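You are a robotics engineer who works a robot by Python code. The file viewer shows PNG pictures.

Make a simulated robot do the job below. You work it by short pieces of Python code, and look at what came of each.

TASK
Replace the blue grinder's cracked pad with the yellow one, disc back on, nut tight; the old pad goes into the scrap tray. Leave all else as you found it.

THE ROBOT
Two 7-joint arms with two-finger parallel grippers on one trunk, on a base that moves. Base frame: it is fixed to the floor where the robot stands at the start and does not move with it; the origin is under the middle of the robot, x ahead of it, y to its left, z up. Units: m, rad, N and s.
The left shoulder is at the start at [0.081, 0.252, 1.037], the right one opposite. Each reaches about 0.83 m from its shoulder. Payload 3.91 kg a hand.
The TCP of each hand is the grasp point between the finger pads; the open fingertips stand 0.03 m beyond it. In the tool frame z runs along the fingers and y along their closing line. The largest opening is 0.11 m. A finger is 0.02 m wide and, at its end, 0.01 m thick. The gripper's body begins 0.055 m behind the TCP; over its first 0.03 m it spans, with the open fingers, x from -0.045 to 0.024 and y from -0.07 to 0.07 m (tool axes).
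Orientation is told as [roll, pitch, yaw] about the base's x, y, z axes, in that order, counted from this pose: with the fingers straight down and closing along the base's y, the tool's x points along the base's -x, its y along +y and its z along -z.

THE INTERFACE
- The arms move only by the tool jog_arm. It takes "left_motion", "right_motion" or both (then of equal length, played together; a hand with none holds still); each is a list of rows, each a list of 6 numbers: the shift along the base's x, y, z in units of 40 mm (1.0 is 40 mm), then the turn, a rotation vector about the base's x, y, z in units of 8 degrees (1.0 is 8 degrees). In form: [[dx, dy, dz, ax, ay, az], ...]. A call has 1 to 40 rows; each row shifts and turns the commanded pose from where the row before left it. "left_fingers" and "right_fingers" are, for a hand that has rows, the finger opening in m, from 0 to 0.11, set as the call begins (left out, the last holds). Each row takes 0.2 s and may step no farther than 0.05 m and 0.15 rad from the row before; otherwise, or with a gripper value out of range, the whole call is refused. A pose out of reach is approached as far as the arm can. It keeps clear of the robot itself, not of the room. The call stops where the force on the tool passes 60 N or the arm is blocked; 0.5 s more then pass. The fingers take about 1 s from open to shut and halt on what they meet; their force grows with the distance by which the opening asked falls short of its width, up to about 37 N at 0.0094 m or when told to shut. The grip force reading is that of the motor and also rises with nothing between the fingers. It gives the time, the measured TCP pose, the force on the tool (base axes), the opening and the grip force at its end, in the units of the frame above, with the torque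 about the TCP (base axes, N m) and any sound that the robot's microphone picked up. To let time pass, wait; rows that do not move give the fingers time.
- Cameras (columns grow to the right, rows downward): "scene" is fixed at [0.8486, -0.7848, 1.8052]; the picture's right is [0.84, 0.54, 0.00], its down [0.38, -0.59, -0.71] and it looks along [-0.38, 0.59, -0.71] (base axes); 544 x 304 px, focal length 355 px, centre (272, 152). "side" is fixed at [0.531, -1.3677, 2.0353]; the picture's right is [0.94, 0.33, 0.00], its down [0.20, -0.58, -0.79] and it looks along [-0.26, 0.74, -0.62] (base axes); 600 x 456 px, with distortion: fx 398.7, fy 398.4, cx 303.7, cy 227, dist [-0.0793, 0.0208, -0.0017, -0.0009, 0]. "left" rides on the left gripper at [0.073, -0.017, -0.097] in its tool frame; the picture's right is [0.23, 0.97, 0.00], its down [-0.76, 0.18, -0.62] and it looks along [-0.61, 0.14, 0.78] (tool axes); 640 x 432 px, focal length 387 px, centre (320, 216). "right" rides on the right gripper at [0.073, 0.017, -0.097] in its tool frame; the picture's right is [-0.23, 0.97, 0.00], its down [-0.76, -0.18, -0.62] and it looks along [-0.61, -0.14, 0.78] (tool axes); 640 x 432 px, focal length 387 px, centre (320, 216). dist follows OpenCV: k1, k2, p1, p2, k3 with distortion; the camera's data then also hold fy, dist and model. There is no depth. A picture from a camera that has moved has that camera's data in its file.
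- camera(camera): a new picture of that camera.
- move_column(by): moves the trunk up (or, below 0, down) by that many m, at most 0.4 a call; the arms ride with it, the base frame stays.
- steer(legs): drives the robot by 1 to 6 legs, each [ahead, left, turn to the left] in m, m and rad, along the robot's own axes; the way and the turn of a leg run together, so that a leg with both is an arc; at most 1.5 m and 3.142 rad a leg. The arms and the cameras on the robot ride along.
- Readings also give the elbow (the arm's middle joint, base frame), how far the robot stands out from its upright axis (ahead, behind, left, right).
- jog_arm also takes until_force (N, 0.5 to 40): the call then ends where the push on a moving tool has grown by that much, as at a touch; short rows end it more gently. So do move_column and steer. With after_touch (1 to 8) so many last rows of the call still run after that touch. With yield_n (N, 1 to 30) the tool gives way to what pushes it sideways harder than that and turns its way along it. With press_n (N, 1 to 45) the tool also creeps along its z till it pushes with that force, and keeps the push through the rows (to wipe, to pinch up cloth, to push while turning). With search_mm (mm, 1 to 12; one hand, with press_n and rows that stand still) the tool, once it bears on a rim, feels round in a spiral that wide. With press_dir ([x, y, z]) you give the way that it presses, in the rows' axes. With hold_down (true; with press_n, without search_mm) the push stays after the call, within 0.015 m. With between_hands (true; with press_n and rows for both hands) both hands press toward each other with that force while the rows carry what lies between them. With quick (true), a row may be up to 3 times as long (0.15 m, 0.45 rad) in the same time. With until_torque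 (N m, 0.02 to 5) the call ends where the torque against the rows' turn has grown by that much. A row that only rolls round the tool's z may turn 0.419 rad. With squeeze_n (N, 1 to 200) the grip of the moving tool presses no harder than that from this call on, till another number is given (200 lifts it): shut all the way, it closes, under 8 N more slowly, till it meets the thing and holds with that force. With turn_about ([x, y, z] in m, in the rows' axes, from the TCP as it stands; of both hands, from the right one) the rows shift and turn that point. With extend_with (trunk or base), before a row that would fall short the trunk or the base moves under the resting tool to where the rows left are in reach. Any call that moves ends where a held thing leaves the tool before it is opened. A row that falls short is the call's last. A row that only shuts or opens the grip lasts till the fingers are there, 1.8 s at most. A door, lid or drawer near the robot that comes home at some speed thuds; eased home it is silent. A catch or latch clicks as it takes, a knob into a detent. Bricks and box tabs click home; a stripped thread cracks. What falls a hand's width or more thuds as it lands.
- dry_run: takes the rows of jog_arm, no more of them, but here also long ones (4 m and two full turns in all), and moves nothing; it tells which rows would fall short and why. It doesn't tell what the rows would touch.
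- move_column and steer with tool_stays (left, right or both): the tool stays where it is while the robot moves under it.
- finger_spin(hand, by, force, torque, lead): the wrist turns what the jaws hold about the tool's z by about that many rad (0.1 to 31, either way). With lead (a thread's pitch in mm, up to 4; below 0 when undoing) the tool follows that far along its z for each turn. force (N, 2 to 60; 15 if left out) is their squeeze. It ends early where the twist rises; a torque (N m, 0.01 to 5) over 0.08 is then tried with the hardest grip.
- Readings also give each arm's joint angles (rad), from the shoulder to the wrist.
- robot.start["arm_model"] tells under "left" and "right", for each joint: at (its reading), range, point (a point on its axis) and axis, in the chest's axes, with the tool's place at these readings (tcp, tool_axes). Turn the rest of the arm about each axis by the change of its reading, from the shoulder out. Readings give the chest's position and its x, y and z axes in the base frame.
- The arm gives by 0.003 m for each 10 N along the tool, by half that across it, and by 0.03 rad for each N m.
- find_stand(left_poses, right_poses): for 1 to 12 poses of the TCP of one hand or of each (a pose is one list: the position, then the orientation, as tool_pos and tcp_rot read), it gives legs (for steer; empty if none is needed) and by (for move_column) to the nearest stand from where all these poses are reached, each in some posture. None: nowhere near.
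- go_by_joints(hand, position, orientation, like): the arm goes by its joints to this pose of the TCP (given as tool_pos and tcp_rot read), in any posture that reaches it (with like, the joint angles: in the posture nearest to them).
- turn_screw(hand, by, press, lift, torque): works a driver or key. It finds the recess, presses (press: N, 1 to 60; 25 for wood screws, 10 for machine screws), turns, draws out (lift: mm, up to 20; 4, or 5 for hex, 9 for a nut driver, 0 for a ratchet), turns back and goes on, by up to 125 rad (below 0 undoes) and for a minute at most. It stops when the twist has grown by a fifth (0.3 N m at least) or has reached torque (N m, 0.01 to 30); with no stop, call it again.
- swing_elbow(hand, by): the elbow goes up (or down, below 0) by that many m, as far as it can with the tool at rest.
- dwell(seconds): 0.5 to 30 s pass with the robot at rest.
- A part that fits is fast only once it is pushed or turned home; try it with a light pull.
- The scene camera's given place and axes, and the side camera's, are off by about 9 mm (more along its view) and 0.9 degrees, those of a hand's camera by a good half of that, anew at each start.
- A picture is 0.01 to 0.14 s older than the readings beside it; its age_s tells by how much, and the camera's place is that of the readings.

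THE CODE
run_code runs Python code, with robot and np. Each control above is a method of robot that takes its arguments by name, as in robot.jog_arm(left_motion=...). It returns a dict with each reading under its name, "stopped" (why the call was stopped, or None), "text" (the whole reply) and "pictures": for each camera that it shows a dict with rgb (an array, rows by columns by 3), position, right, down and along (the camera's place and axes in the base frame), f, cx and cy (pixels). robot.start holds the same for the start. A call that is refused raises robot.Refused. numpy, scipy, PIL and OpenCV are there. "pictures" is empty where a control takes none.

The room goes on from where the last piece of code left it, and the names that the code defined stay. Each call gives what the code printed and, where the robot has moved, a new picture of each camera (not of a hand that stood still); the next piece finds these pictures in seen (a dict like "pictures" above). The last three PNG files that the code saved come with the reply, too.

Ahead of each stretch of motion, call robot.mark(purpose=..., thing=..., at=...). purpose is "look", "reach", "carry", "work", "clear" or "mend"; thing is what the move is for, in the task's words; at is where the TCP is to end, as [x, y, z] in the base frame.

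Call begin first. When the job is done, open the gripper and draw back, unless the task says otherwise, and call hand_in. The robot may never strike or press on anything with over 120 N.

Request:
begin()

```text
The code runs in /workdir/runs/start0.
time_s: 0.0
left_tool_pos: [0.3722, 0.3381, 1.0622]
left_tcp_rot: [-0.002, -0.001, 0.0]
left_ft_force: [0.3, 0.2, 0.5]
left_moment: [-0.04, 0.02, 0.01]
left_grip_width: 0.11
left_gripper_force: 0.0
left_joint angles: [0.44, 2.114, 0.602, 2.094, 2.243, -1.625, 0.752]
left_elbow: [0.1328, 0.5289, 1.2162]
right_tool_pos: [0.43, -0.0326, 0.9999]
right_tcp_rot: [0.001, 0.0, -0.001]
right_ft_force: [0.5, -0.7, 0.6]
right_moment: [0.02, 0.0, 0.0]
right_grip_width: 0.1103
right_gripper_force: 0.0
right_joint angles: [2.178, 0.251, -1.117, 1.819, -1.431, 2.011, -1.539]
right_elbow: [0.4104, -0.3073, 1.0557]
trunk travel left (down, up): [-0.298, 0.216]
robot x, y, heading: [0.0, -0.0003, -0.0]
stands out: [0.491, 0.316, 0.609, 0.374]
chest position: [0.0637, -0.0005, 1.0488]
chest axes: [[0.8317, 0.0, -0.5552], [0.0, 1.0, 0.0], [0.5552, 0.0, 0.8317]]
at 0 s; pictures: scene, right, left, side
```

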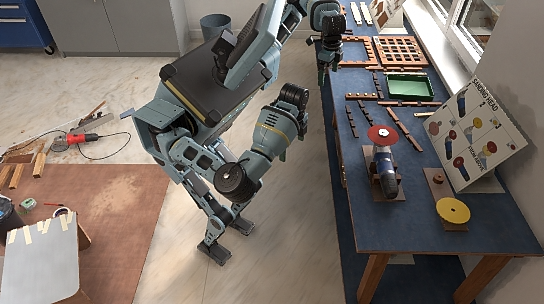

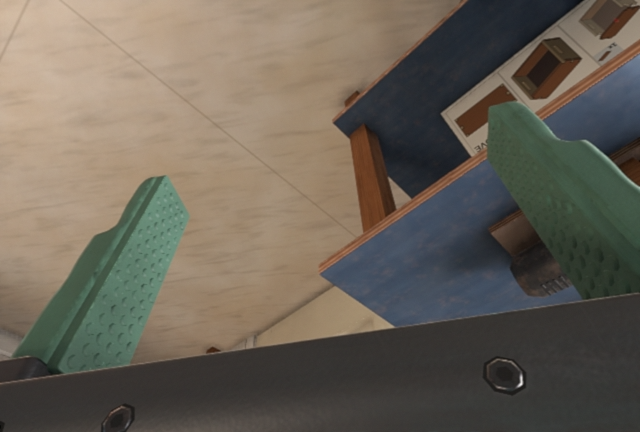

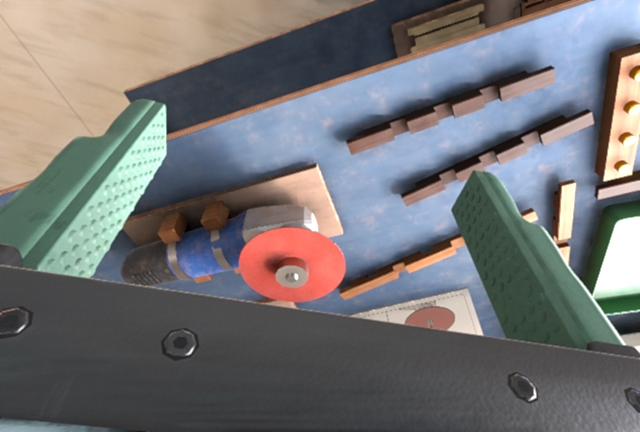

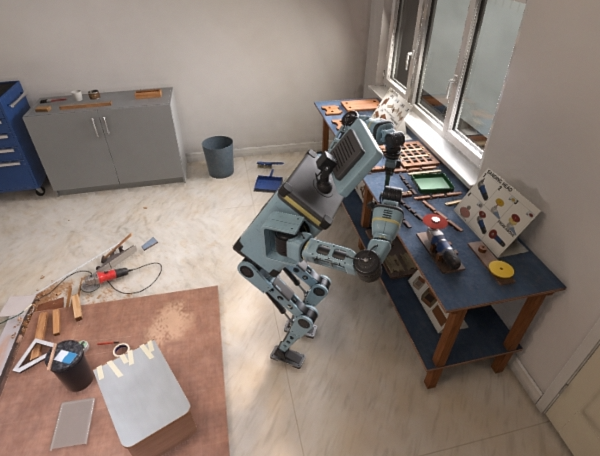

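```python
from PIL import Image
import cv2, os
print(robot.start.keys())
P=robot.start['pictures']
for k,v in P.items():
    print(k,{a:(b if a!='rgb' else b.shape) for a,b in v.items()})
def crop(p,box,s,name):
    im=Image.fromarray(p['rgb'] if isinstance(p,dict) else p).crop(box)
    im=im.resize((int(im.width*s),int(im.height*s)),Image.LANCZOS); im.save(name)
crop(P['scene'],(330,40,544,260),5,'a.png')
crop(P['side'],(390,140,570,310),6,'b.png')
crop(P['left'],(100,140,400,330),4,'c.png')
print(robot.start['arm_model'])
```

```text
dict_keys(['stopped', 'text', 'time_s', 'left_tool_pos', 'left_tcp_rot', 'left_ft_force', 'left_moment', 'left_grip_width', 'left_gripper_force', 'left_joint angles', 'left_elbow', 'right_tool_pos', 'right_tcp_rot', 'right_ft_force', 'right_moment', 'right_grip_width', 'right_gripper_force', 'right_joint angles', 'right_elbow', 'trunk travel left (down, up)', 'robot x, y, heading', 'stands out', 'chest position', 'chest axes', 'pictures', 'arm_model'])
scene {'position': array([ 0.8486, -0.7848,  1.8052]), 'right': array([0.84  , 0.5426, 0.    ]), 'down': array([ 0.3837, -0.594 , -0.707 ]), 'along': array([-0.3836,  0.5939, -0.7072]), 'f': 355.4, 'cx': 272.0, 'cy': 152.0, 'age_s': 0.043, 'rgb': (304, 544, 3)}
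right {'position': array([ 0.3583, -0.0158,  1.0976]), 'right': array([2.269e-01, 9.740e-01, 5.000e-04]), 'down': array([ 0.76  , -0.1773,  0.6252]), 'along': array([ 0.609 , -0.1416, -0.7804]), 'f': 386.8, 'cx': 320.0, 'cy': 216.0, 'age_s': 0.044, 'rgb': (432, 640, 3)}
left {'position': array([0.3001, 0.3202, 1.1594]), 'right': array([-0.2279,  0.9737, -0.0022]), 'down': array([0.7609, 0.1795, 0.6236]), 'along': array([ 0.6075,  0.1404, -0.7818]), 'f': 386.8, 'cx': 320.0, 'cy': 216.0, 'age_s': 0.021, 'rgb': (432, 640, 3)}
side {'position': array([ 0.531 , -1.3677,  2.0353]), 'right': array([0.9431, 0.3325, 0.    ]), 'down': array([ 0.2049, -0.5812, -0.7875]), 'along': array([-0.2618,  0.7427, -0.6163]), 'f': 398.7, 'cx': 303.7, 'cy': 227.0, 'fy': 398.4, 'dist': array([-0.0793,  0.0208, -0.0017, -0.0009,  0.    ]), 'model': 'radial', 'age_s': 0.039, 'rgb': (456, 600, 3)}
{'left': {'at': [0.44, 2.11359, 0.60249, 2.09474, 2.2431, -1.62403, 0.75136], 'range': [[-1.15192, 2.96706], [-0.40143, 2.56563], [-2.56563, 2.56563], [0.03491, 2.51327], [-2.86234, 2.86234], [-2.00713, 2.00713], [-3.00197, 3.00197]], 'point': [[0.02, 0.182, 0.0], [0.02, 0.252, 0.0], [-0.002, 0.3375, 0.0467], [-0.0371, 0.5282, 0.1792], [0.022, 0.479, 0.2475], [0.1425, 0.3366, 0.3415], [0.173, 0.3365, 0.2958]], 'axis': [[0.0, -1.0, 0.0], [0.9048, 0.0, 0.4259], [0.22, -0.8562, -0.4674], [0.8132, 0.4257, -0.397], [-0.5766, 0.6818, -0.4502], [-0.5683, -0.7306, -0.3786], [-0.5554, 0.0011, 0.8316]], 'slides': [False, False, False, False, False, False, False], 'tcp': [0.248, 0.3364, 0.1835], 'tool_axes': [[-0.8316, 0.0002, -0.5554], [0.0008, 1.0, -0.0008], [0.5554, -0.0011, -0.8316]]}, 'right': {'at': [2.17869, 0.25185, -1.11649, 1.81828, -1.431, 2.00992, -1.5399], 'range': [[-1.15192, 2.96706], [-0.40143, 2.56563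], [-2.56563, 2.56563], [0.03491, 2.51327], [-2.86234, 2.86234], [-2.00713, 2.00713], [-3.00197, 3.00197]], 'point': [[0.02, -0.182, 0.0], [0.02, -0.252, 0.0], [0.0994, -0.2769, 0.0552], [0.2825, -0.3088, 0.1987], [0.2797, -0.2208, 0.2516], [0.2255, -0.0318, 0.3222], [0.256, -0.0318, 0.2765]], 'axis': [[0.0, -1.0, 0.0], [0.5712, 0.0, -0.8208], [0.7949, -0.2492, 0.5532], [-0.603, -0.425, 0.6751], [-0.2595, 0.9047, 0.3378], [-0.831, -0.031, -0.5554], [0.5557, -0.0001, -0.8314]], 'slides': [False, False, False, False, False, False, False], 'tcp': [0.331, -0.0318, 0.1642], 'tool_axes': [[-0.8314, -0.0001, -0.5557], [0.0, 1.0, -0.0002], [0.5557, -0.0001, -0.8314]]}}
at 0 s; pictures: a.png, b.png, c.png
```

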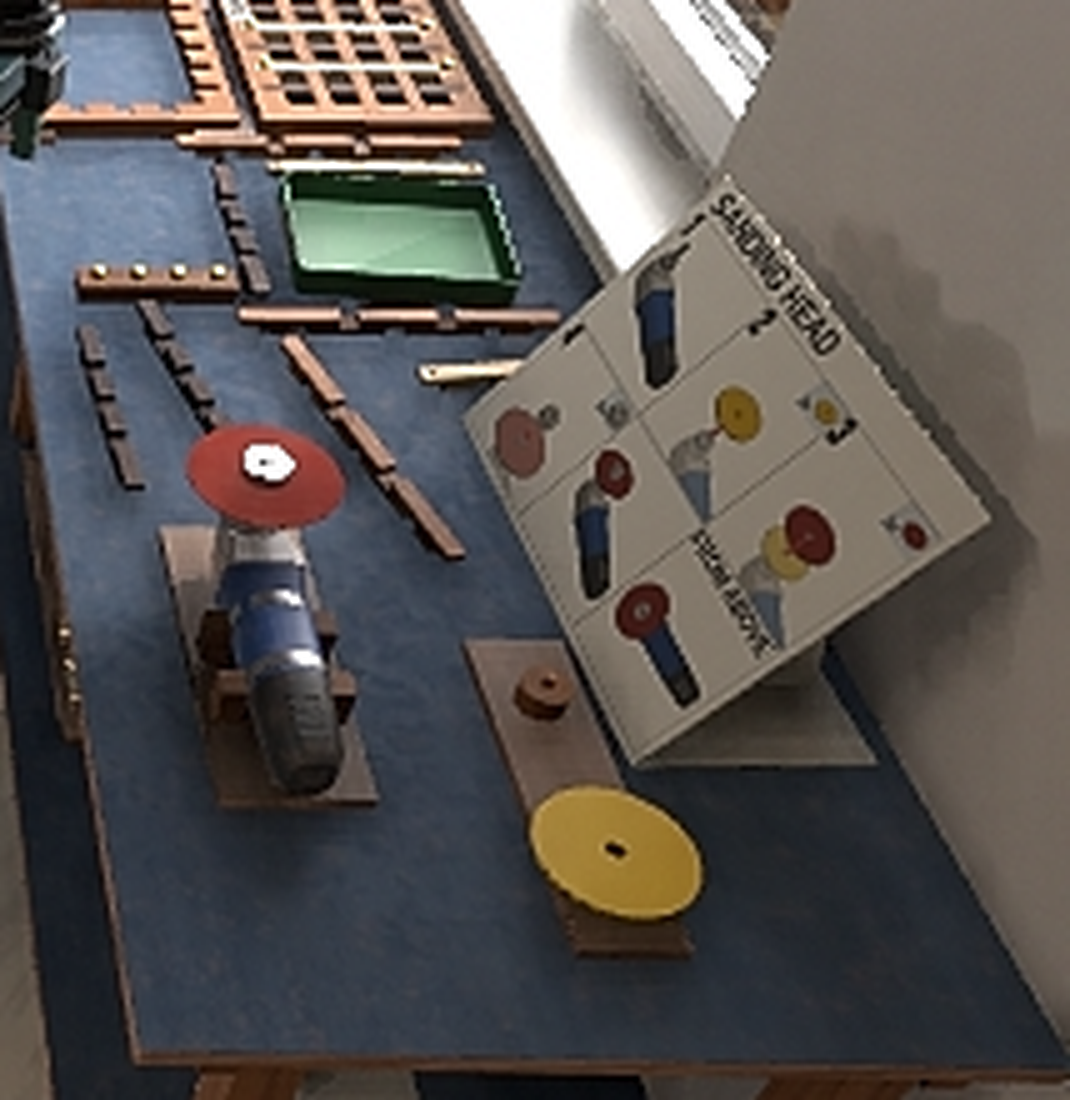

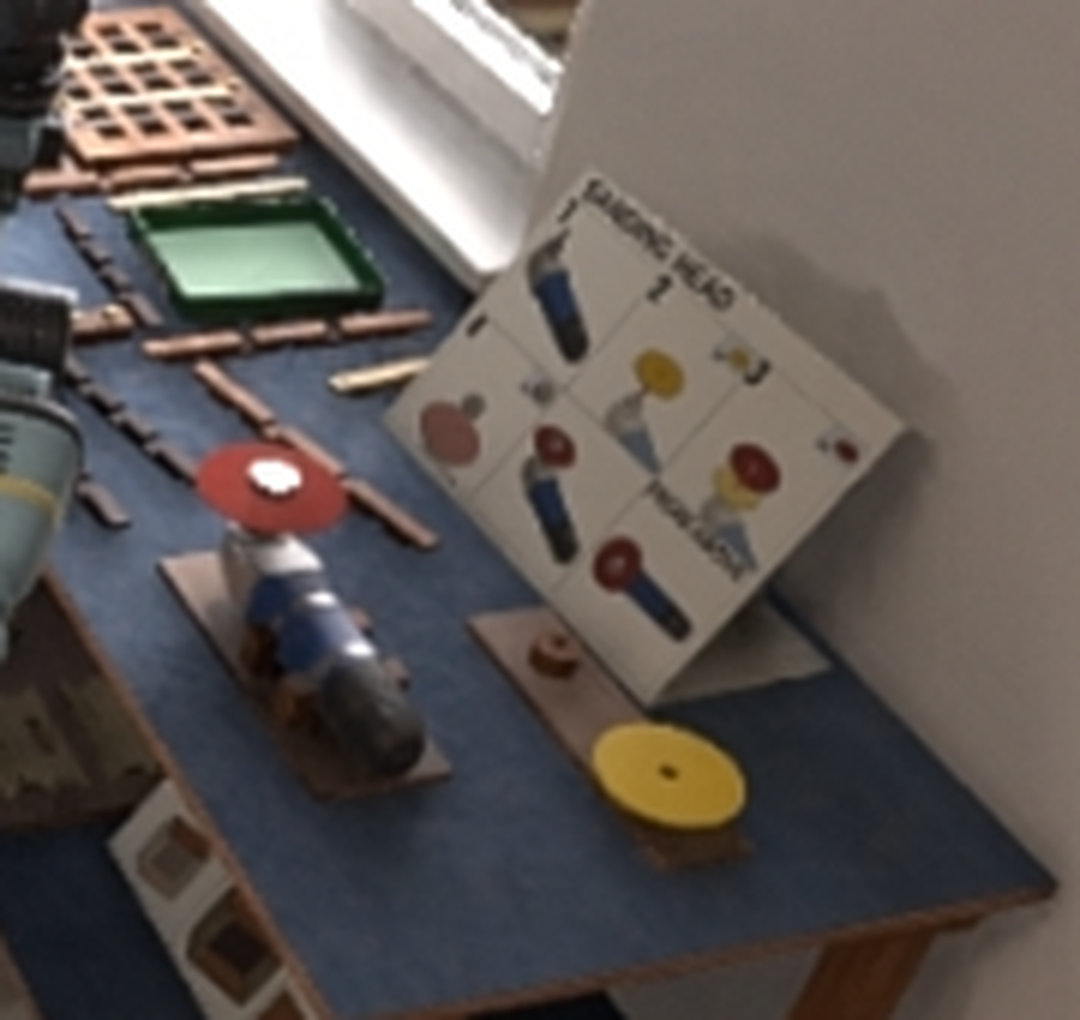

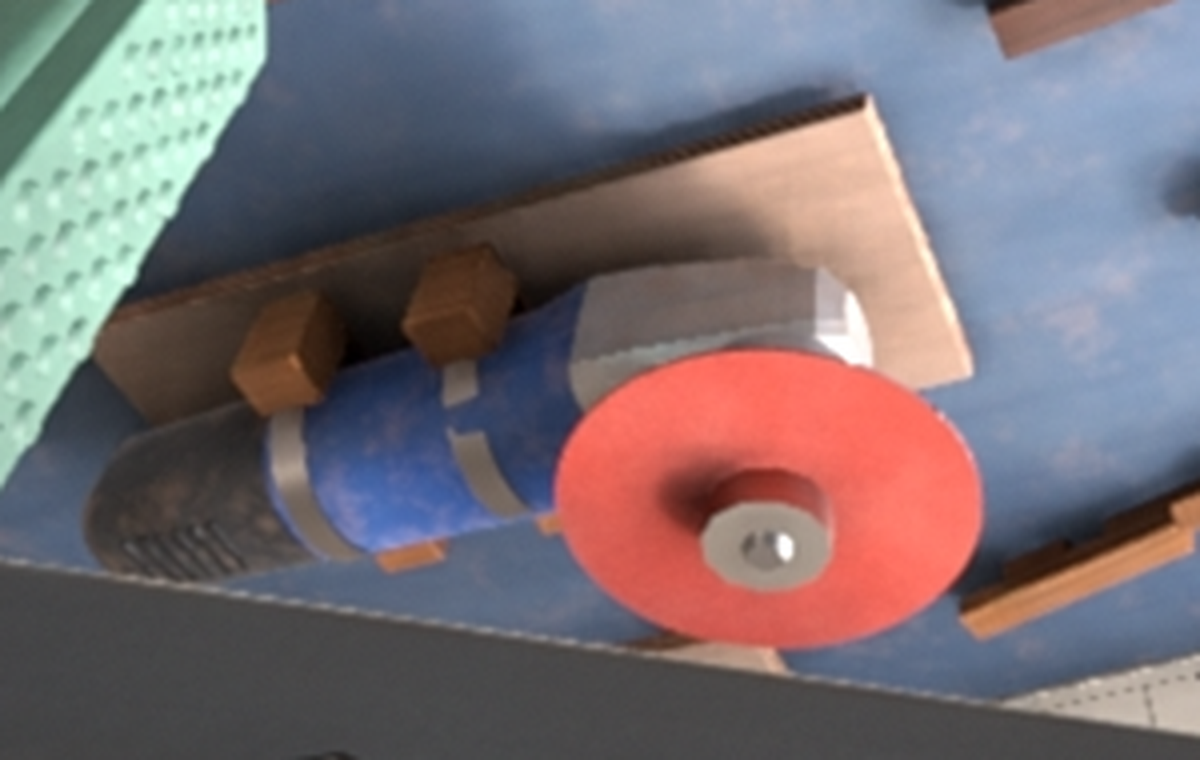

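```python
def avgpic(c,n=6):
    ps=[robot.camera(camera=c)['pictures'][c] for _ in range(n)]
    p=dict(ps[-1]); p['rgb']=np.mean([q['rgb'].astype(float) for q in ps],0).round().astype(np.uint8); return p
S0={c:avgpic(c,4) for c in ['scene','side','left','right']}
def ray(p,u,v):
    fx=p['f']; fy=p.get('fy',fx)
    if 'dist' in p:
        K=np.array([[fx,0,p['cx']],[0,fy,p['cy']],[0,0,1.]])
        x,y=cv2.undistortPoints(np.array([[[u,v]]],float),K,np.array(p['dist']))[0,0]
    else: x,y=(u-p['cx'])/fx,(v-p['cy'])/fy
    d=np.array(p['along'])+x*np.array(p['right'])+y*np.array(p['down'])
    return np.array(p['position']),d/np.linalg.norm(d)
def proj(p,X):
    X=np.atleast_2d(X)-np.array(p['position'])
    z=X@np.array(p['along']); x=X@np.array(p['right'])/z; y=X@np.array(p['down'])/z
    if 'dist' in p:
        k1,k2,p1,p2,k3=p['dist']; r2=x*x+y*y; s=1+k1*r2+k2*r2*r2+k3*r2**3
        x,y=x*s+2*p1*x*y+p2*(r2+2*x*x), y*s+p1*(r2+2*y*y)+2*p2*x*y
    return np.c_[p['cx']+p['f']*x,p['cy']+p.get('fy',p['f'])*y]
def tri(*obs):
    A=np.zeros((3,3));b=np.zeros(3)
    for p,u,v in obs:
        o,d=ray(p,u,v); M=np.eye(3)-np.outer(d,d); A+=M; b+=M@o
    X=np.linalg.solve(A,b)
    return X.round(4),[ (proj(p,X)[0]-[u,v]).round(1) for p,u,v in obs]
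def onz(p,u,v,z):
    o,d=ray(p,u,v); return (o+d*(z-o[2])/d[2]).round(4)
sc,sd,lf=S0['scene'],S0['side'],S0['left']
def A(x,y): return (sc,330+x/5-.5,40+y/5-.5)
def B(x,y): return (sd,390+x/6-.5,140+y/6-.5)
def C(x,y): return (lf,100+x/4-.5,140+y/4-.5)
print('nut top',tri(A(267,462),B(274,476),C(767,546)),tri(A(267,462),B(274,476)))
print('yellow',tri(A(616,850),B(669,772)))
print('post',tri(A(546,684),B(558,645)))
print('board corner',tri(A(161,528),B(160,562),C(868,98)))
print('board corner2',tri(A(220,803),B(318,795)), tri(A(378,800),B(452,768)))
print('board2',tri(A(465,642),B(470,620)),tri(A(574,953),B(662,868)),tri(A(692,952),B(752,848)))
print('table',tri(A(133,1053),(sd,443.5,308.5)))
print('tray',tri(A(283,175),B(128,208)),tri(A(492,178),B(325,197)),tri(A(521,275),B(382,280)),tri(A(301,272),B(180,298)))
print('card',tri(A(465,418),B(386,418)),tri(A(634,765),B(648,707)),tri(A(990,518),B(903,428)),tri(A(727,178),B(590,170)))
print(robot.camera(camera='scene')['time_s'] if 'time_s' in robot.camera(camera='scene') else None)
crop(S0['scene'],(355,110,485,240),8,'a.png')
crop(S0['side'],(410,200,530,295),9,'b.png')
crop(S0['left'],(220,190,360,320),7,'c.png')
```

```text
nut top (array([0.6362, 0.3629, 0.8419]), [array([-1.6, -0.1]), array([ 2.2, -0.7]), array([-0.2, -4.8])]) (array([0.6305, 0.4285, 0.7893]), [array([ 0., -0.]), array([0., 0.])])
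yellow (array([0.9927, 0.2818, 0.6744]), [array([-0.2, -0.5]), array([0.3, 0.3])])
post (array([0.9035, 0.4297, 0.6695]), [array([-0. , -0.1]), array([0. , 0.1])])
board corner (array([0.5596, 0.3774, 0.7141]), [array([-2. ,  0.2]), array([ 1.8, -0.2]), array([ 1.6, -0.7])])
board corner2 (array([0.7155, 0.1703, 0.6621]), [array([-0.2, -0.8]), array([0.4, 0.6])]) (array([0.8213, 0.2442, 0.6591]), [array([-0.2, -0.7]), array([0.3, 0.5])])
board2 (array([0.8311, 0.4593, 0.6535]), [array([-0.1, -0.3]), array([0.1, 0.2])]) (array([0.9916, 0.1895, 0.6505]), [array([-0.3, -0.6]), array([0.3, 0.4])]) (array([1.0669, 0.2442, 0.6446]), [array([-0.4, -0.6]), array([0.4, 0.4])])
table (array([ 0.742 , -0.0695,  0.6595]), [array([-0.9, -2.2]), array([1.2, 1.5])])
tray (array([0.4409, 1.0663, 0.6665]), [array([ 0. , -0.3]), array([0. , 0.2])]) (array([0.6504, 1.1623, 0.6768]), [array([-0.1,  0.8]), array([ 0. , -0.6])]) (array([0.7251, 1.0392, 0.6504]), [array([0. , 0.1]), array([ 0. , -0.1])]) (array([0.5184, 0.9218, 0.6489]), [array([ 0. , -0.5]), array([0.1, 0.5])])
card (array([0.7427, 0.7711, 0.6471]), [array([-0. , -0.2]), array([0.1, 0.2])]) (array([0.9914, 0.4195, 0.6305]), [array([0., 0.]), array([0., 0.])]) (array([1.1296, 0.54  , 0.8883]), [array([0.1, 0.6]), array([-0.2, -0.4])]) (array([0.8701, 0.8527, 0.921 ]), [array([-0.2,  1. ]), array([ 0. , -0.8])])
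None
at 0 s; pictures: a.png, b.png, c.png
```

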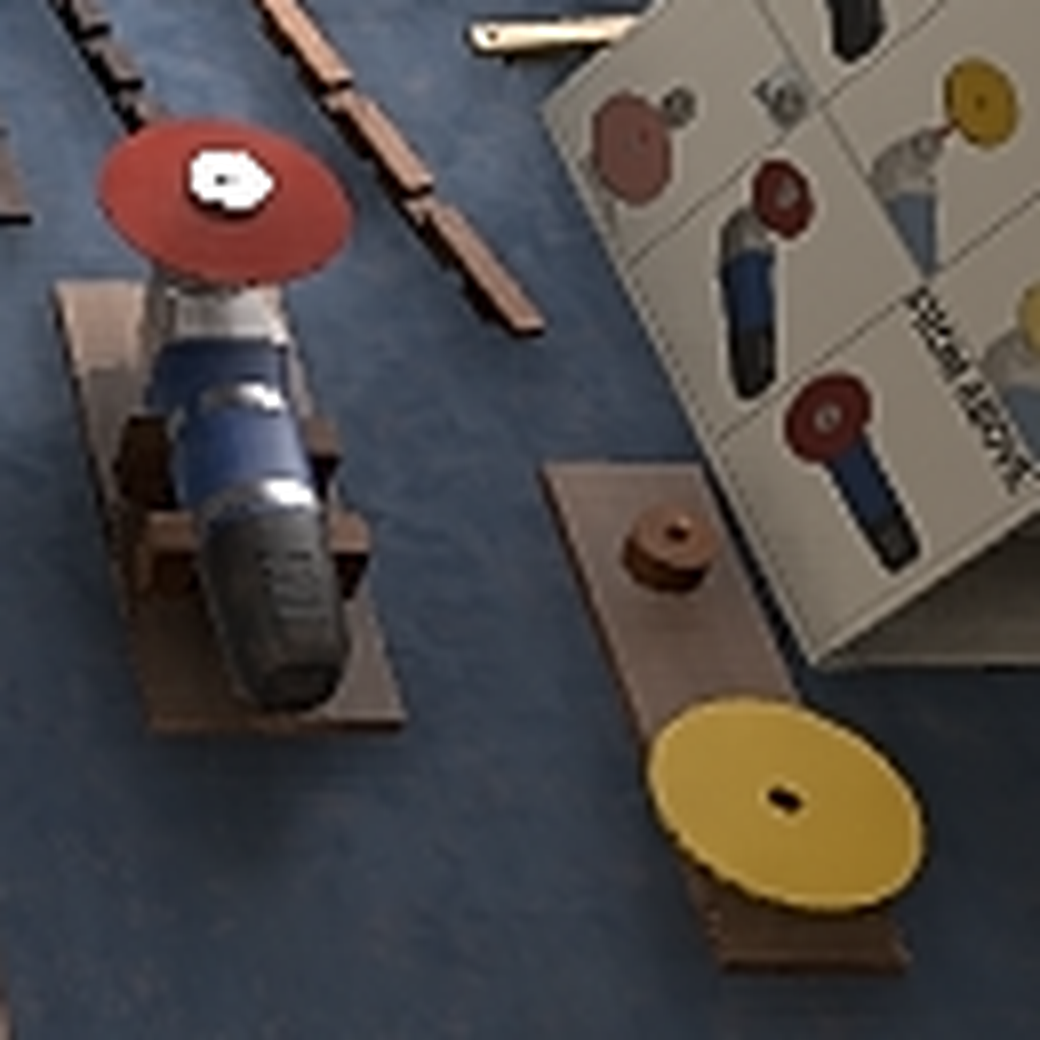

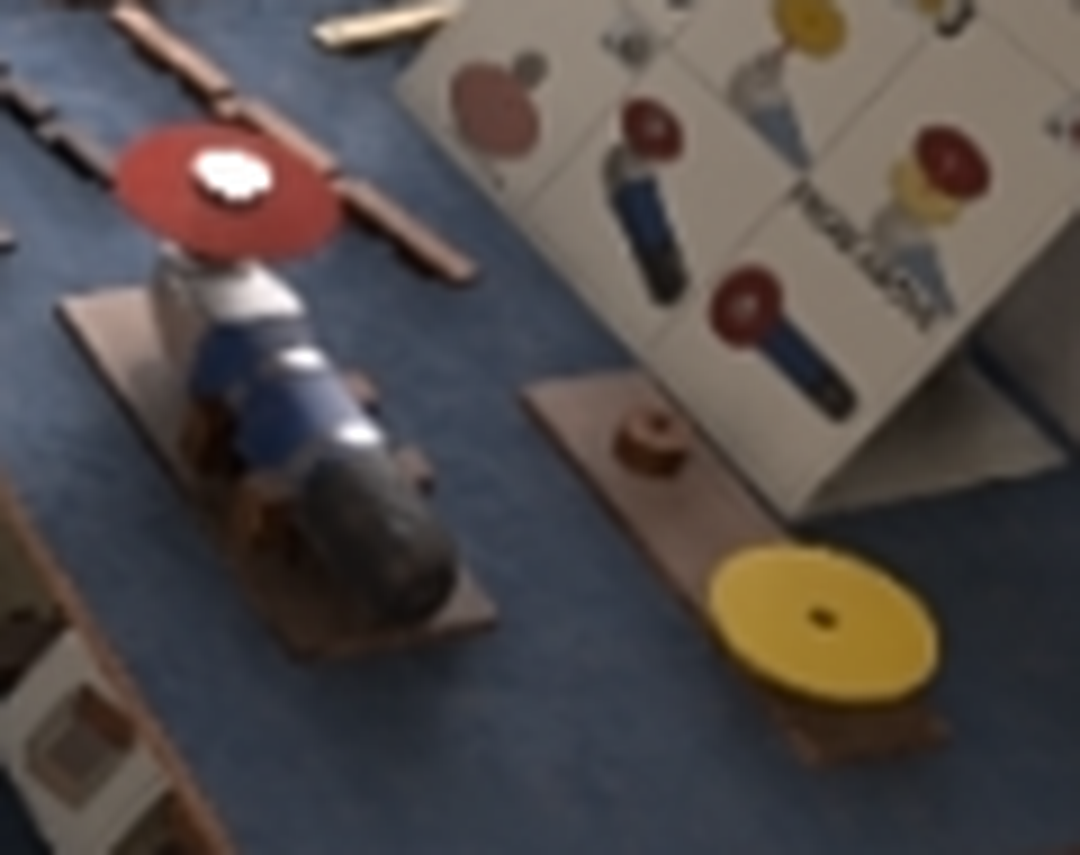

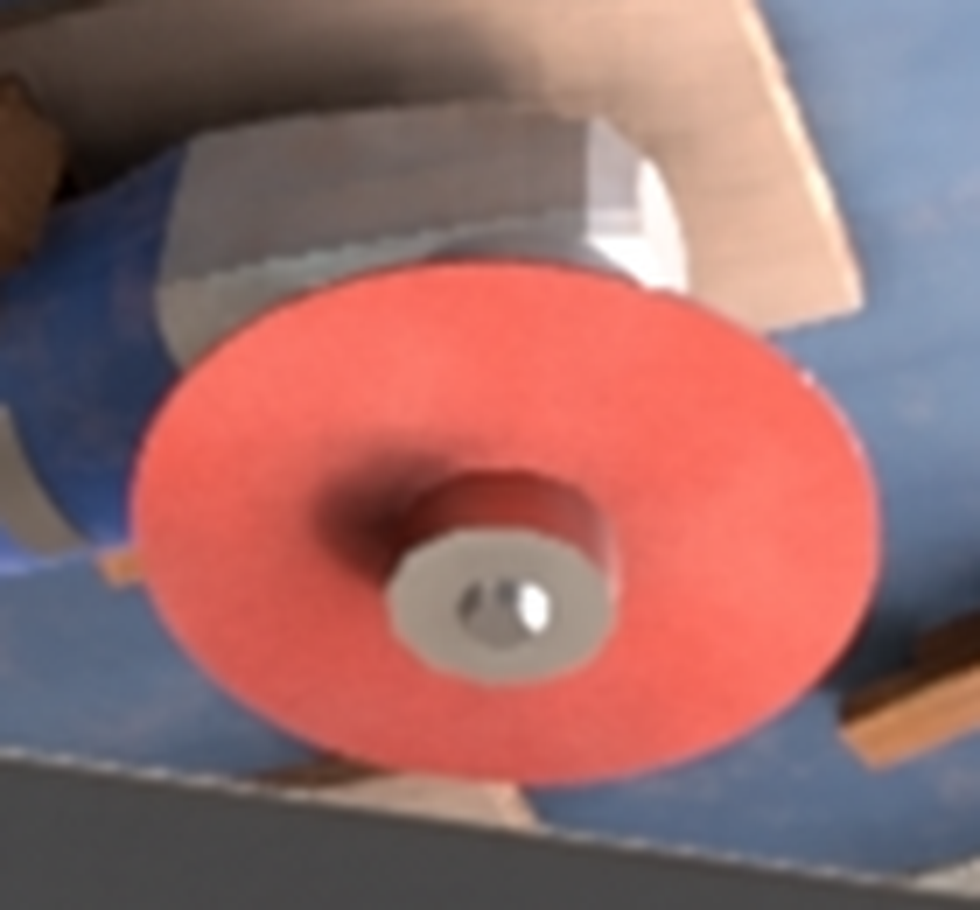

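```python
crop(S0['left'],(320,0,640,330),3.5,'a.png')
crop(S0['right'],(300,80,640,340),3.5,'b.png')
crop(S0['scene'],(300,30,450,150),8,'c.png')
```

```text
at 0 s; pictures: a.png, b.png, c.png
```

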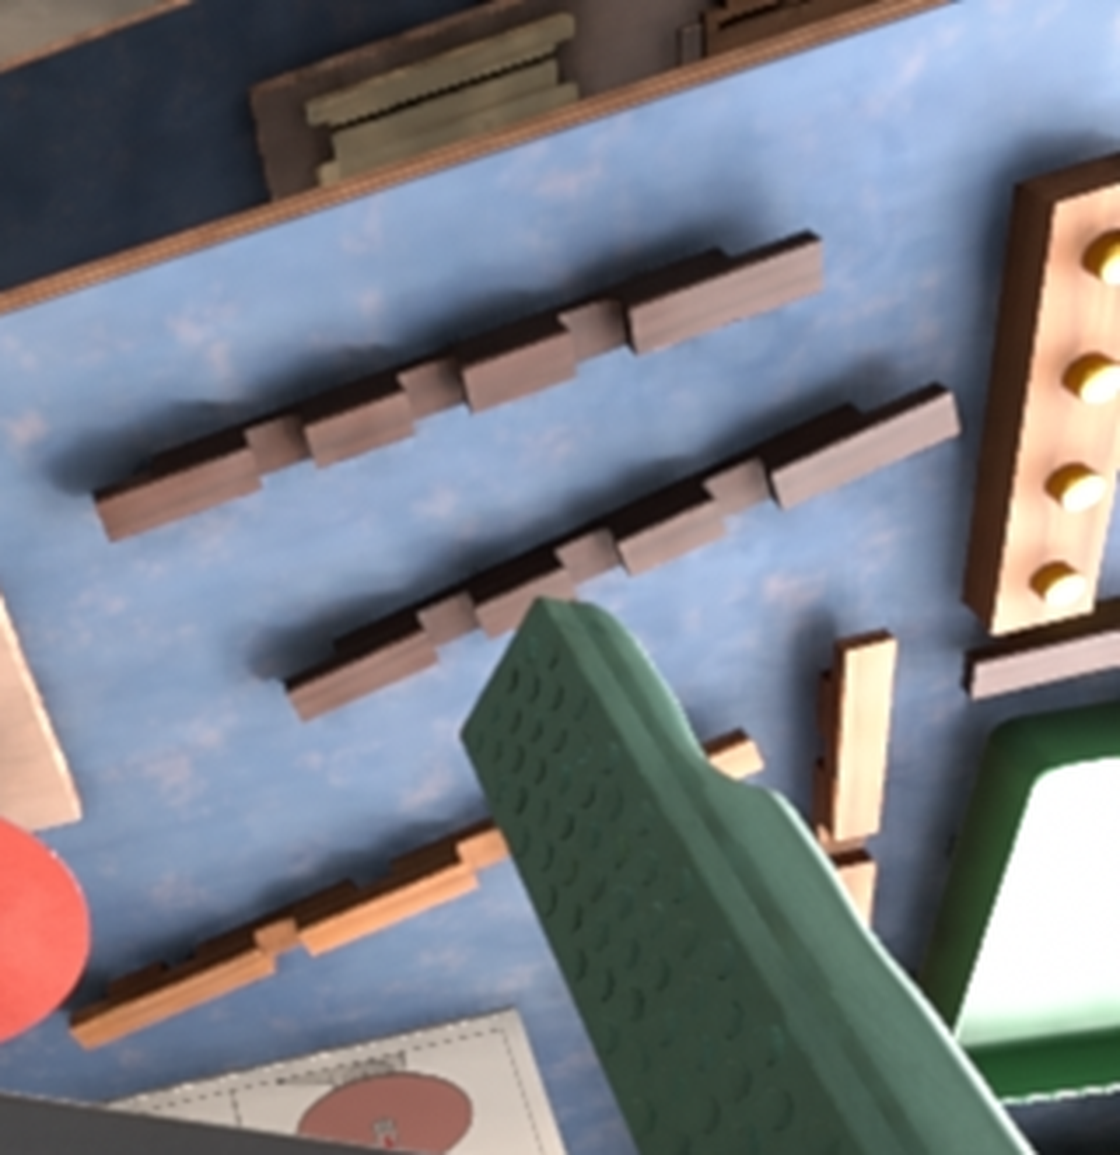

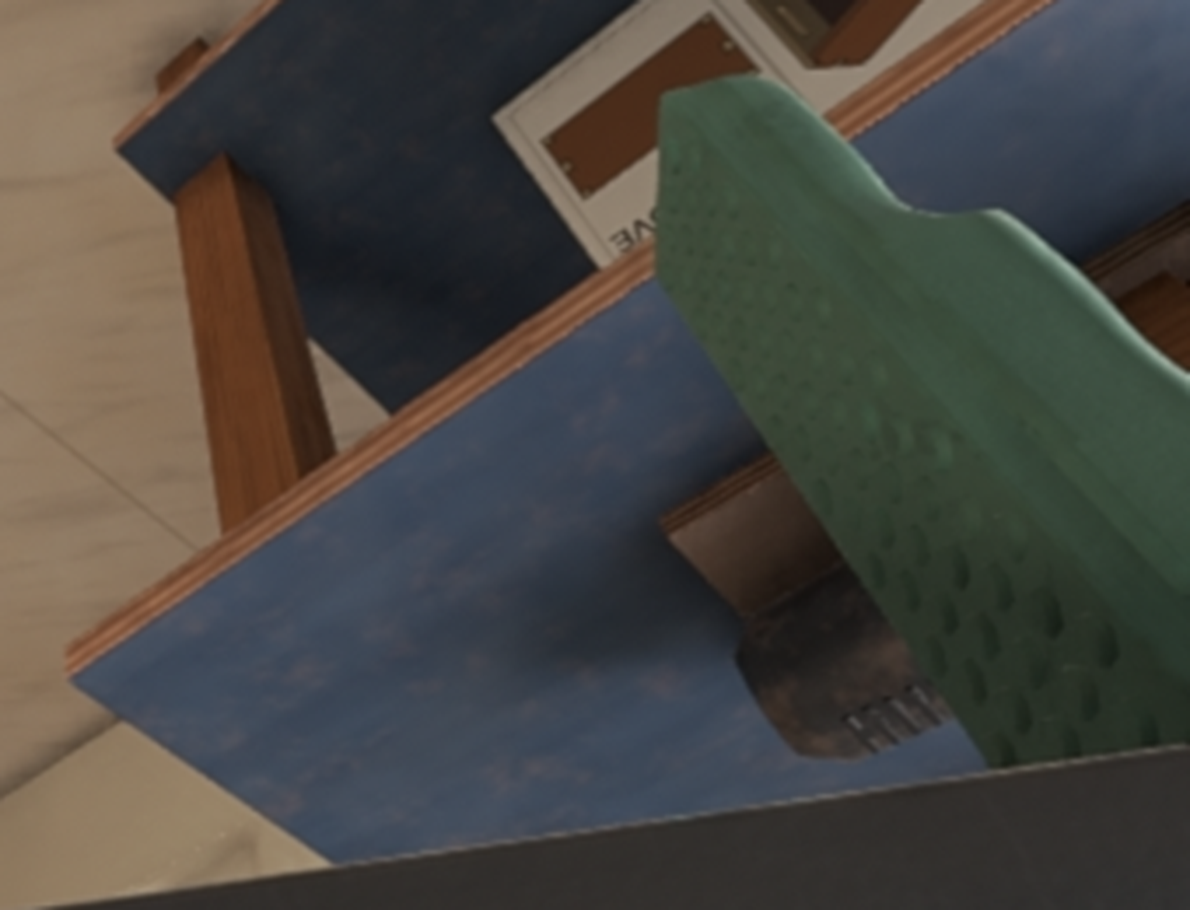

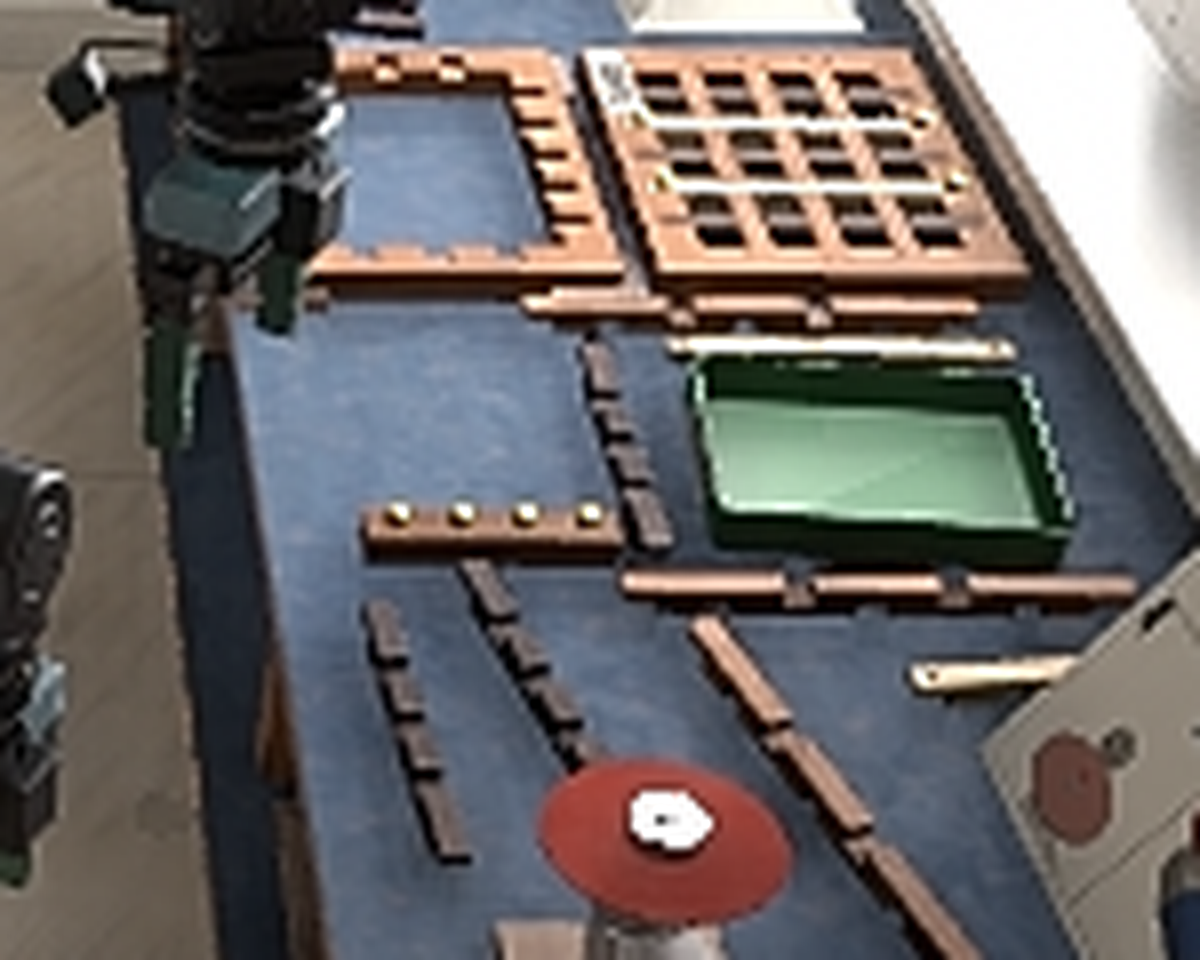

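```python
from scipy.optimize import least_squares
from scipy.spatial.transform import Rotation as Rot
rt=S0['right']
for k in S0: S0[k]['name']=k
def L2(x,y): return (lf,320+x/3.5-.5,y/3.5-.5)
def R2(x,y): return (rt,300+x/3.5-.5,80+y/3.5-.5)
def A2(x,y): return (sc,300+x/8-.5,30+y/8-.5)
def A3(x,y): return (sc,355+x/8-.5,110+y/8-.5)
def B3(x,y): return (sd,410+x/9-.5,200+y/9-.5)
pts={
'nut':[A3(229,180),B3(232,173),C(767,546)],
'b1':[A3(56,284),B3(57,302),C(868,108)],
'b2':[A3(155,719),B3(305,650),R2(668,535),C(95,355)],
'b3':[A3(404,717),B3(497,613)],
'tab':[A(135,1050),R2(72,680)],
'k1':[A2(399,513),L2(1113,258)],
'k2':[A2(462,513),L2(1098,381)],
'k3':[A2(526,513),L2(1080,490)],
'k4':[A2(590,513),L2(1062,587),B(112,312)],
's1a':[A2(455,853),L2(106,522),B(118,519)],
's1b':[A2(379,602),L2(821,260)],
's2b':[A2(475,562),L2(955,411)],
's3a':[A(456,551),L2(82,1038),B(430,540)],
's3b':[A2(704,620),L2(757,753),B(203,366)],
's4':[A2(622,580),L2(870,642),B(145,348)],
'card1':[A3(541,108),B3(394,88),L2(517,1010)],
'card2':[A(634,765),B(648,707)],'card3':[A(990,518),B(903,428)],'card4':[A(727,178),B(590,170)],
'yel':[A3(785,799),B3(822,618)],
'post':[A3(672,535),B3(655,428)],
'c1':[A3(543,465),B3(524,388)],'c2':[A3(722,957),B3(810,762)],'c3':[A3(905,957),B3(950,733)],
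'tray1':[A(283,175),B(128,208)],'tray2':[A(492,178),B(325,197)],'tray3':[A(521,275),B(382,280)],'tray4':[A(301,272),B(180,298)],
}
cams=['scene','side','left','right']
def corr(p,e):
    # e: error in the camera's own axes
    M=np.array([p['right'],p['down'],p['along']]).T
    q=dict(p); q['position']=np.array(p['position'])+M@e[:3]
    M2=M@Rot.from_rotvec(e[3:]).as_matrix()
    q['right'],q['down'],q['along']=M2.T
    return q
def bundle(pts,extra=None,verbose=True):
    names=list(pts)
    x0=np.r_[np.zeros(24),np.concatenate([tri(*pts[n])[0] for n in names])]
    def res(x):
        E={c:x[6*i:6*i+6] for i,c in enumerate(cams)}
        X={n:x[24+3*i:27+3*i] for i,n in enumerate(names)}
        r=[]
        for c in cams:
            s=1 if c in('scene','side') else .55
            r+=list(E[c][:3]/(np.array([.005,.005,.008])*s))+list(E[c][3:]/(.009*s))
        for n in names:
            for p,u,v in pts[n]:
                r+=list((proj(corr(p,E[p['name']]),X[n])[0]-[u,v])/(.4 if p['name'] in('scene','side') else .7))
        if extra: r+=list(extra(X,E))
        return np.array(r)
    s=least_squares(res,x0,loss='soft_l1',f_scale=2)
    x=s.x; E={c:x[6*i:6*i+6] for i,c in enumerate(cams)}
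    X={n:x[24+3*i:27+3*i] for i,n in enumerate(names)}
    cov=np.linalg.pinv(s.jac.T@s.jac); sg=np.sqrt(np.diag(cov))
    if verbose:
        print('cost',s.cost)
        for c in cams: print(c,E[c].round(4))
        for i,n in enumerate(names): print(n,X[n].round(4),sg[24+3*i:27+3*i].round(4))
    return E,X
def ex(X,E): return [(X['b1'][2]-X['b2'][2])/.001,(X['b3'][2]-X['b2'][2])/.001,(X['c1'][2]-X['c2'][2])/.001,(X['c3'][2]-X['c2'][2])/.001,(X['c1'][2]-X['b2'][2])/.004,(X['s1a'][2]-X['s1b'][2])/.001,(X['s3a'][2]-X['s3b'][2])/.001,(X['k1'][2]-X['k4'][2])/.001]+[(X['tray1'][2]-X['tray%d'%i][2])/.001 for i in (2,3,4)]
E,X=bundle(pts,ex)
```

```text
cost 21.59829802179412
scene [ 0.0041  0.0005 -0.0093  0.0061 -0.0086  0.0011]
side [ 0.0026  0.0002  0.0048  0.0012  0.0044 -0.0121]
left [ 0.     -0.0005  0.0008 -0.002  -0.0023  0.008 ]
right [-0.001  -0.001  -0.0036  0.0022 -0.0012  0.0025]
nut [0.6347 0.362  0.8512] [0.0037 0.003  0.004 ]
b1 [0.5574 0.3742 0.7287] [0.0036 0.0032 0.0043]
b2 [0.7191 0.1212 0.7289] [0.0038 0.003  0.0042]
b3 [0.8158 0.1855 0.7289] [0.0041 0.0038 0.0044]
tab [ 0.7481 -0.1089  0.7236] [0.0038 0.003  0.0041]
k1 [0.3603 0.677  0.747 ] [0.0038 0.0062 0.0064]
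k2 [0.3946 0.6995 0.7476] [0.0039 0.007  0.007 ]
k3 [0.4289 0.7206 0.7481] [0.0041 0.007  0.0067]
k4 [0.4634 0.7421 0.747 ] [0.0042 0.0069 0.0064]
s1a [0.5177 0.4074 0.7376] [0.0036 0.0033 0.0049]
s1b [0.3823 0.5981 0.7373] [0.0037 0.0045 0.005 ]
s2b [0.4171 0.6726 0.7346] [0.0039 0.0063 0.0067]
s3a [0.7856 0.4704 0.74  ] [0.0045 0.004  0.005 ]
s3b [0.5599 0.6856 0.7396] [0.0042 0.0052 0.0051]
s4 [0.5032 0.6978 0.7386] [0.0042 0.006  0.006 ]
card1 [0.7368 0.6747 0.7249] [0.0047 0.0052 0.0055]
card2 [0.9725 0.3274 0.7248] [0.0051 0.012  0.0113]
card3 [1.0972 0.4251 0.975 ] [0.0067 0.0172 0.0118]
card4 [0.8597 0.7631 0.9802] [0.0052 0.019  0.0108]
yel [0.976  0.2086 0.7561] [0.0049 0.0103 0.0103]
post [0.8911 0.3465 0.7518] [0.0046 0.0114 0.0104]
c1 [0.8234 0.3847 0.7293] [0.0044 0.0059 0.0055]
c2 [0.9766 0.1291 0.7293] [0.0046 0.005  0.0056]
c3 [1.0454 0.1735 0.7294] [0.005  0.0055 0.0056]
tray1 [0.451  0.9638 0.7386] [0.0052 0.0144 0.0095]
tray2 [0.6484 1.0746 0.7387] [0.0056 0.0157 0.0095]
tray3 [0.7213 0.9145 0.7385] [0.0052 0.0142 0.0095]
tray4 [0.5285 0.8009 0.7384] [0.0049 0.0132 0.0095]
at 0 s; pictures: none, as the robot has not moved
```

```python
SC={c:corr(S0[c],E[c]) for c in cams}
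def outline(p,box,fn,s=8):
    im=np.array(Image.fromarray(p['rgb']).crop(box).resize(((box[2]-box[0])*s,(box[3]-box[1])*s),Image.BICUBIC)).astype(float)
    m=fn(im).astype(np.uint8)
    cs,_=cv2.findContours(m,cv2.RETR_EXTERNAL,cv2.CHAIN_APPROX_NONE)
    c=max(cs,key=cv2.contourArea)[:,0,:]
    return (c+.5)/s-.5+np.array(box[:2])
def fitcirc(p,uv,z):
    Q=np.array([onz(p,u,v,z)[:2] for u,v in uv[::max(1,len(uv)//200)]])
    s=least_squares(lambda x:np.linalg.norm(Q-x[:2],axis=1)-x[2],np.r_[Q.mean(0),.05],loss='soft_l1',f_scale=.0005)
    return s.x.round(4),np.std(s.fun).round(4)
red=lambda im:(im[...,0]-im[...,1]>45)&(im[...,0]>1.5*im[...,1])
yel=lambda im:(im[...,1]-im[...,2]>40)
o1=outline(lf,(230,220,355,310),red); o2=outline(sc,(362,120,405,150),red); o3=outline(sd,(418,210,452,233),red)
for z in (.83,.835,.84):
    print(z,fitcirc(SC['left'],o1,z),fitcirc(SC['scene'],o2,z),fitcirc(SC['side'],o3,z))
y2=outline(sc,(430,192,478,228),yel); y3=outline(sd,(484,256,520,282),yel)
for z in (.75,.76,.77): print(z,fitcirc(SC['scene'],y2,z),fitcirc(SC['side'],y3,z))
TH=np.radians(32.6); U=np.array([np.cos(TH),np.sin(TH),0]); V=np.array([-np.sin(TH),np.cos(TH),0]); Z=np.array([0,0,1.])
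def uvz(p): return np.array([np.dot(p,U),np.dot(p,V),p[2]]).round(4)
def W(u,v,z): return u*U+v*V+z*Z
for n in X: print(n,uvz(X[n]))
def ortho(p,z,u0,u1,v0,v1,res):
    uu,vv=np.meshgrid(np.arange(u1,u0,-res),np.arange(v1,v0,-res),indexing='ij')
    Pp=uu.reshape(-1,1)*U+vv.reshape(-1,1)*V+z*Z
    q=proj(p,Pp).reshape(*uu.shape,2).astype(np.float32)
    return cv2.remap(p['rgb'],q[...,0],q[...,1],cv2.INTER_CUBIC)
Image.fromarray(ortho(SC['scene'],.729,.5,1.25,-.55,.7,.001)).save('a.png')
crop(S0['scene'],(260,0,360,160),6,'b.png')
crop(S0['scene'],(420,160,480,240),13,'c.png')
```

```text
0.83 (array([0.6425, 0.3626, 0.0654]), np.float64(0.0006)) (array([0.633 , 0.3726, 0.0622]), np.float64(0.0007)) (array([0.6345, 0.3753, 0.063 ]), np.float64(0.002))
0.835 (array([0.6373, 0.362 , 0.0644]), np.float64(0.0006)) (array([0.6342, 0.3666, 0.0619]), np.float64(0.0007)) (array([0.6341, 0.368 , 0.0627]), np.float64(0.002))
0.84 (array([0.6321, 0.3614, 0.0634]), np.float64(0.0006)) (array([0.6353, 0.3607, 0.0616]), np.float64(0.0007)) (array([0.6337, 0.3608, 0.0625]), np.float64(0.002))
0.75 (array([0.9769, 0.2123, 0.0581]), np.float64(0.0007)) (array([0.9779, 0.2134, 0.0592]), np.float64(0.0013))
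0.76 (array([0.9758, 0.2028, 0.0575]), np.float64(0.0006)) (array([0.9744, 0.2011, 0.0587]), np.float64(0.0013))
0.77 (array([0.9746, 0.1934, 0.057 ]), np.float64(0.0006)) (array([0.9709, 0.1888, 0.0583]), np.float64(0.0012))
nut [ 0.7297 -0.037   0.8512]
b1 [0.6712 0.015  0.7287]
b2 [ 0.6711 -0.2853  0.7289]
b3 [ 0.7873 -0.2833  0.7289]
tab [ 0.5715 -0.4947  0.7236]
k1 [0.6683 0.3762 0.747 ]
k2 [0.7093 0.3767 0.7476]
k3 [0.7496 0.376  0.7481]
k4 [0.7902 0.3755 0.747 ]
s1a [0.6556 0.0643 0.7376]
s1b [0.6443 0.2979 0.7373]
s2b [0.7138 0.3419 0.7346]
s3a [ 0.9153 -0.027   0.74  ]
s3b [0.841  0.276  0.7396]
s4 [0.7999 0.3167 0.7386]
card1 [0.9842 0.1714 0.7249]
card2 [ 0.9956 -0.2482  0.7248]
card3 [ 1.1533 -0.233   0.975 ]
card4 [1.1354 0.1797 0.9802]
yel [ 0.9346 -0.3501  0.7561]
post [ 0.9374 -0.1882  0.7518]
c1 [ 0.901  -0.1196  0.7293]
c2 [ 0.8922 -0.4174  0.7293]
c3 [ 0.9742 -0.4171  0.7294]
tray1 [0.8992 0.569  0.7386]
tray2 [1.1252 0.5559 0.7387]
tray3 [1.1004 0.3818 0.7385]
tray4 [0.8767 0.39   0.7384]
at 0 s; pictures: a.png, b.png, c.png
```

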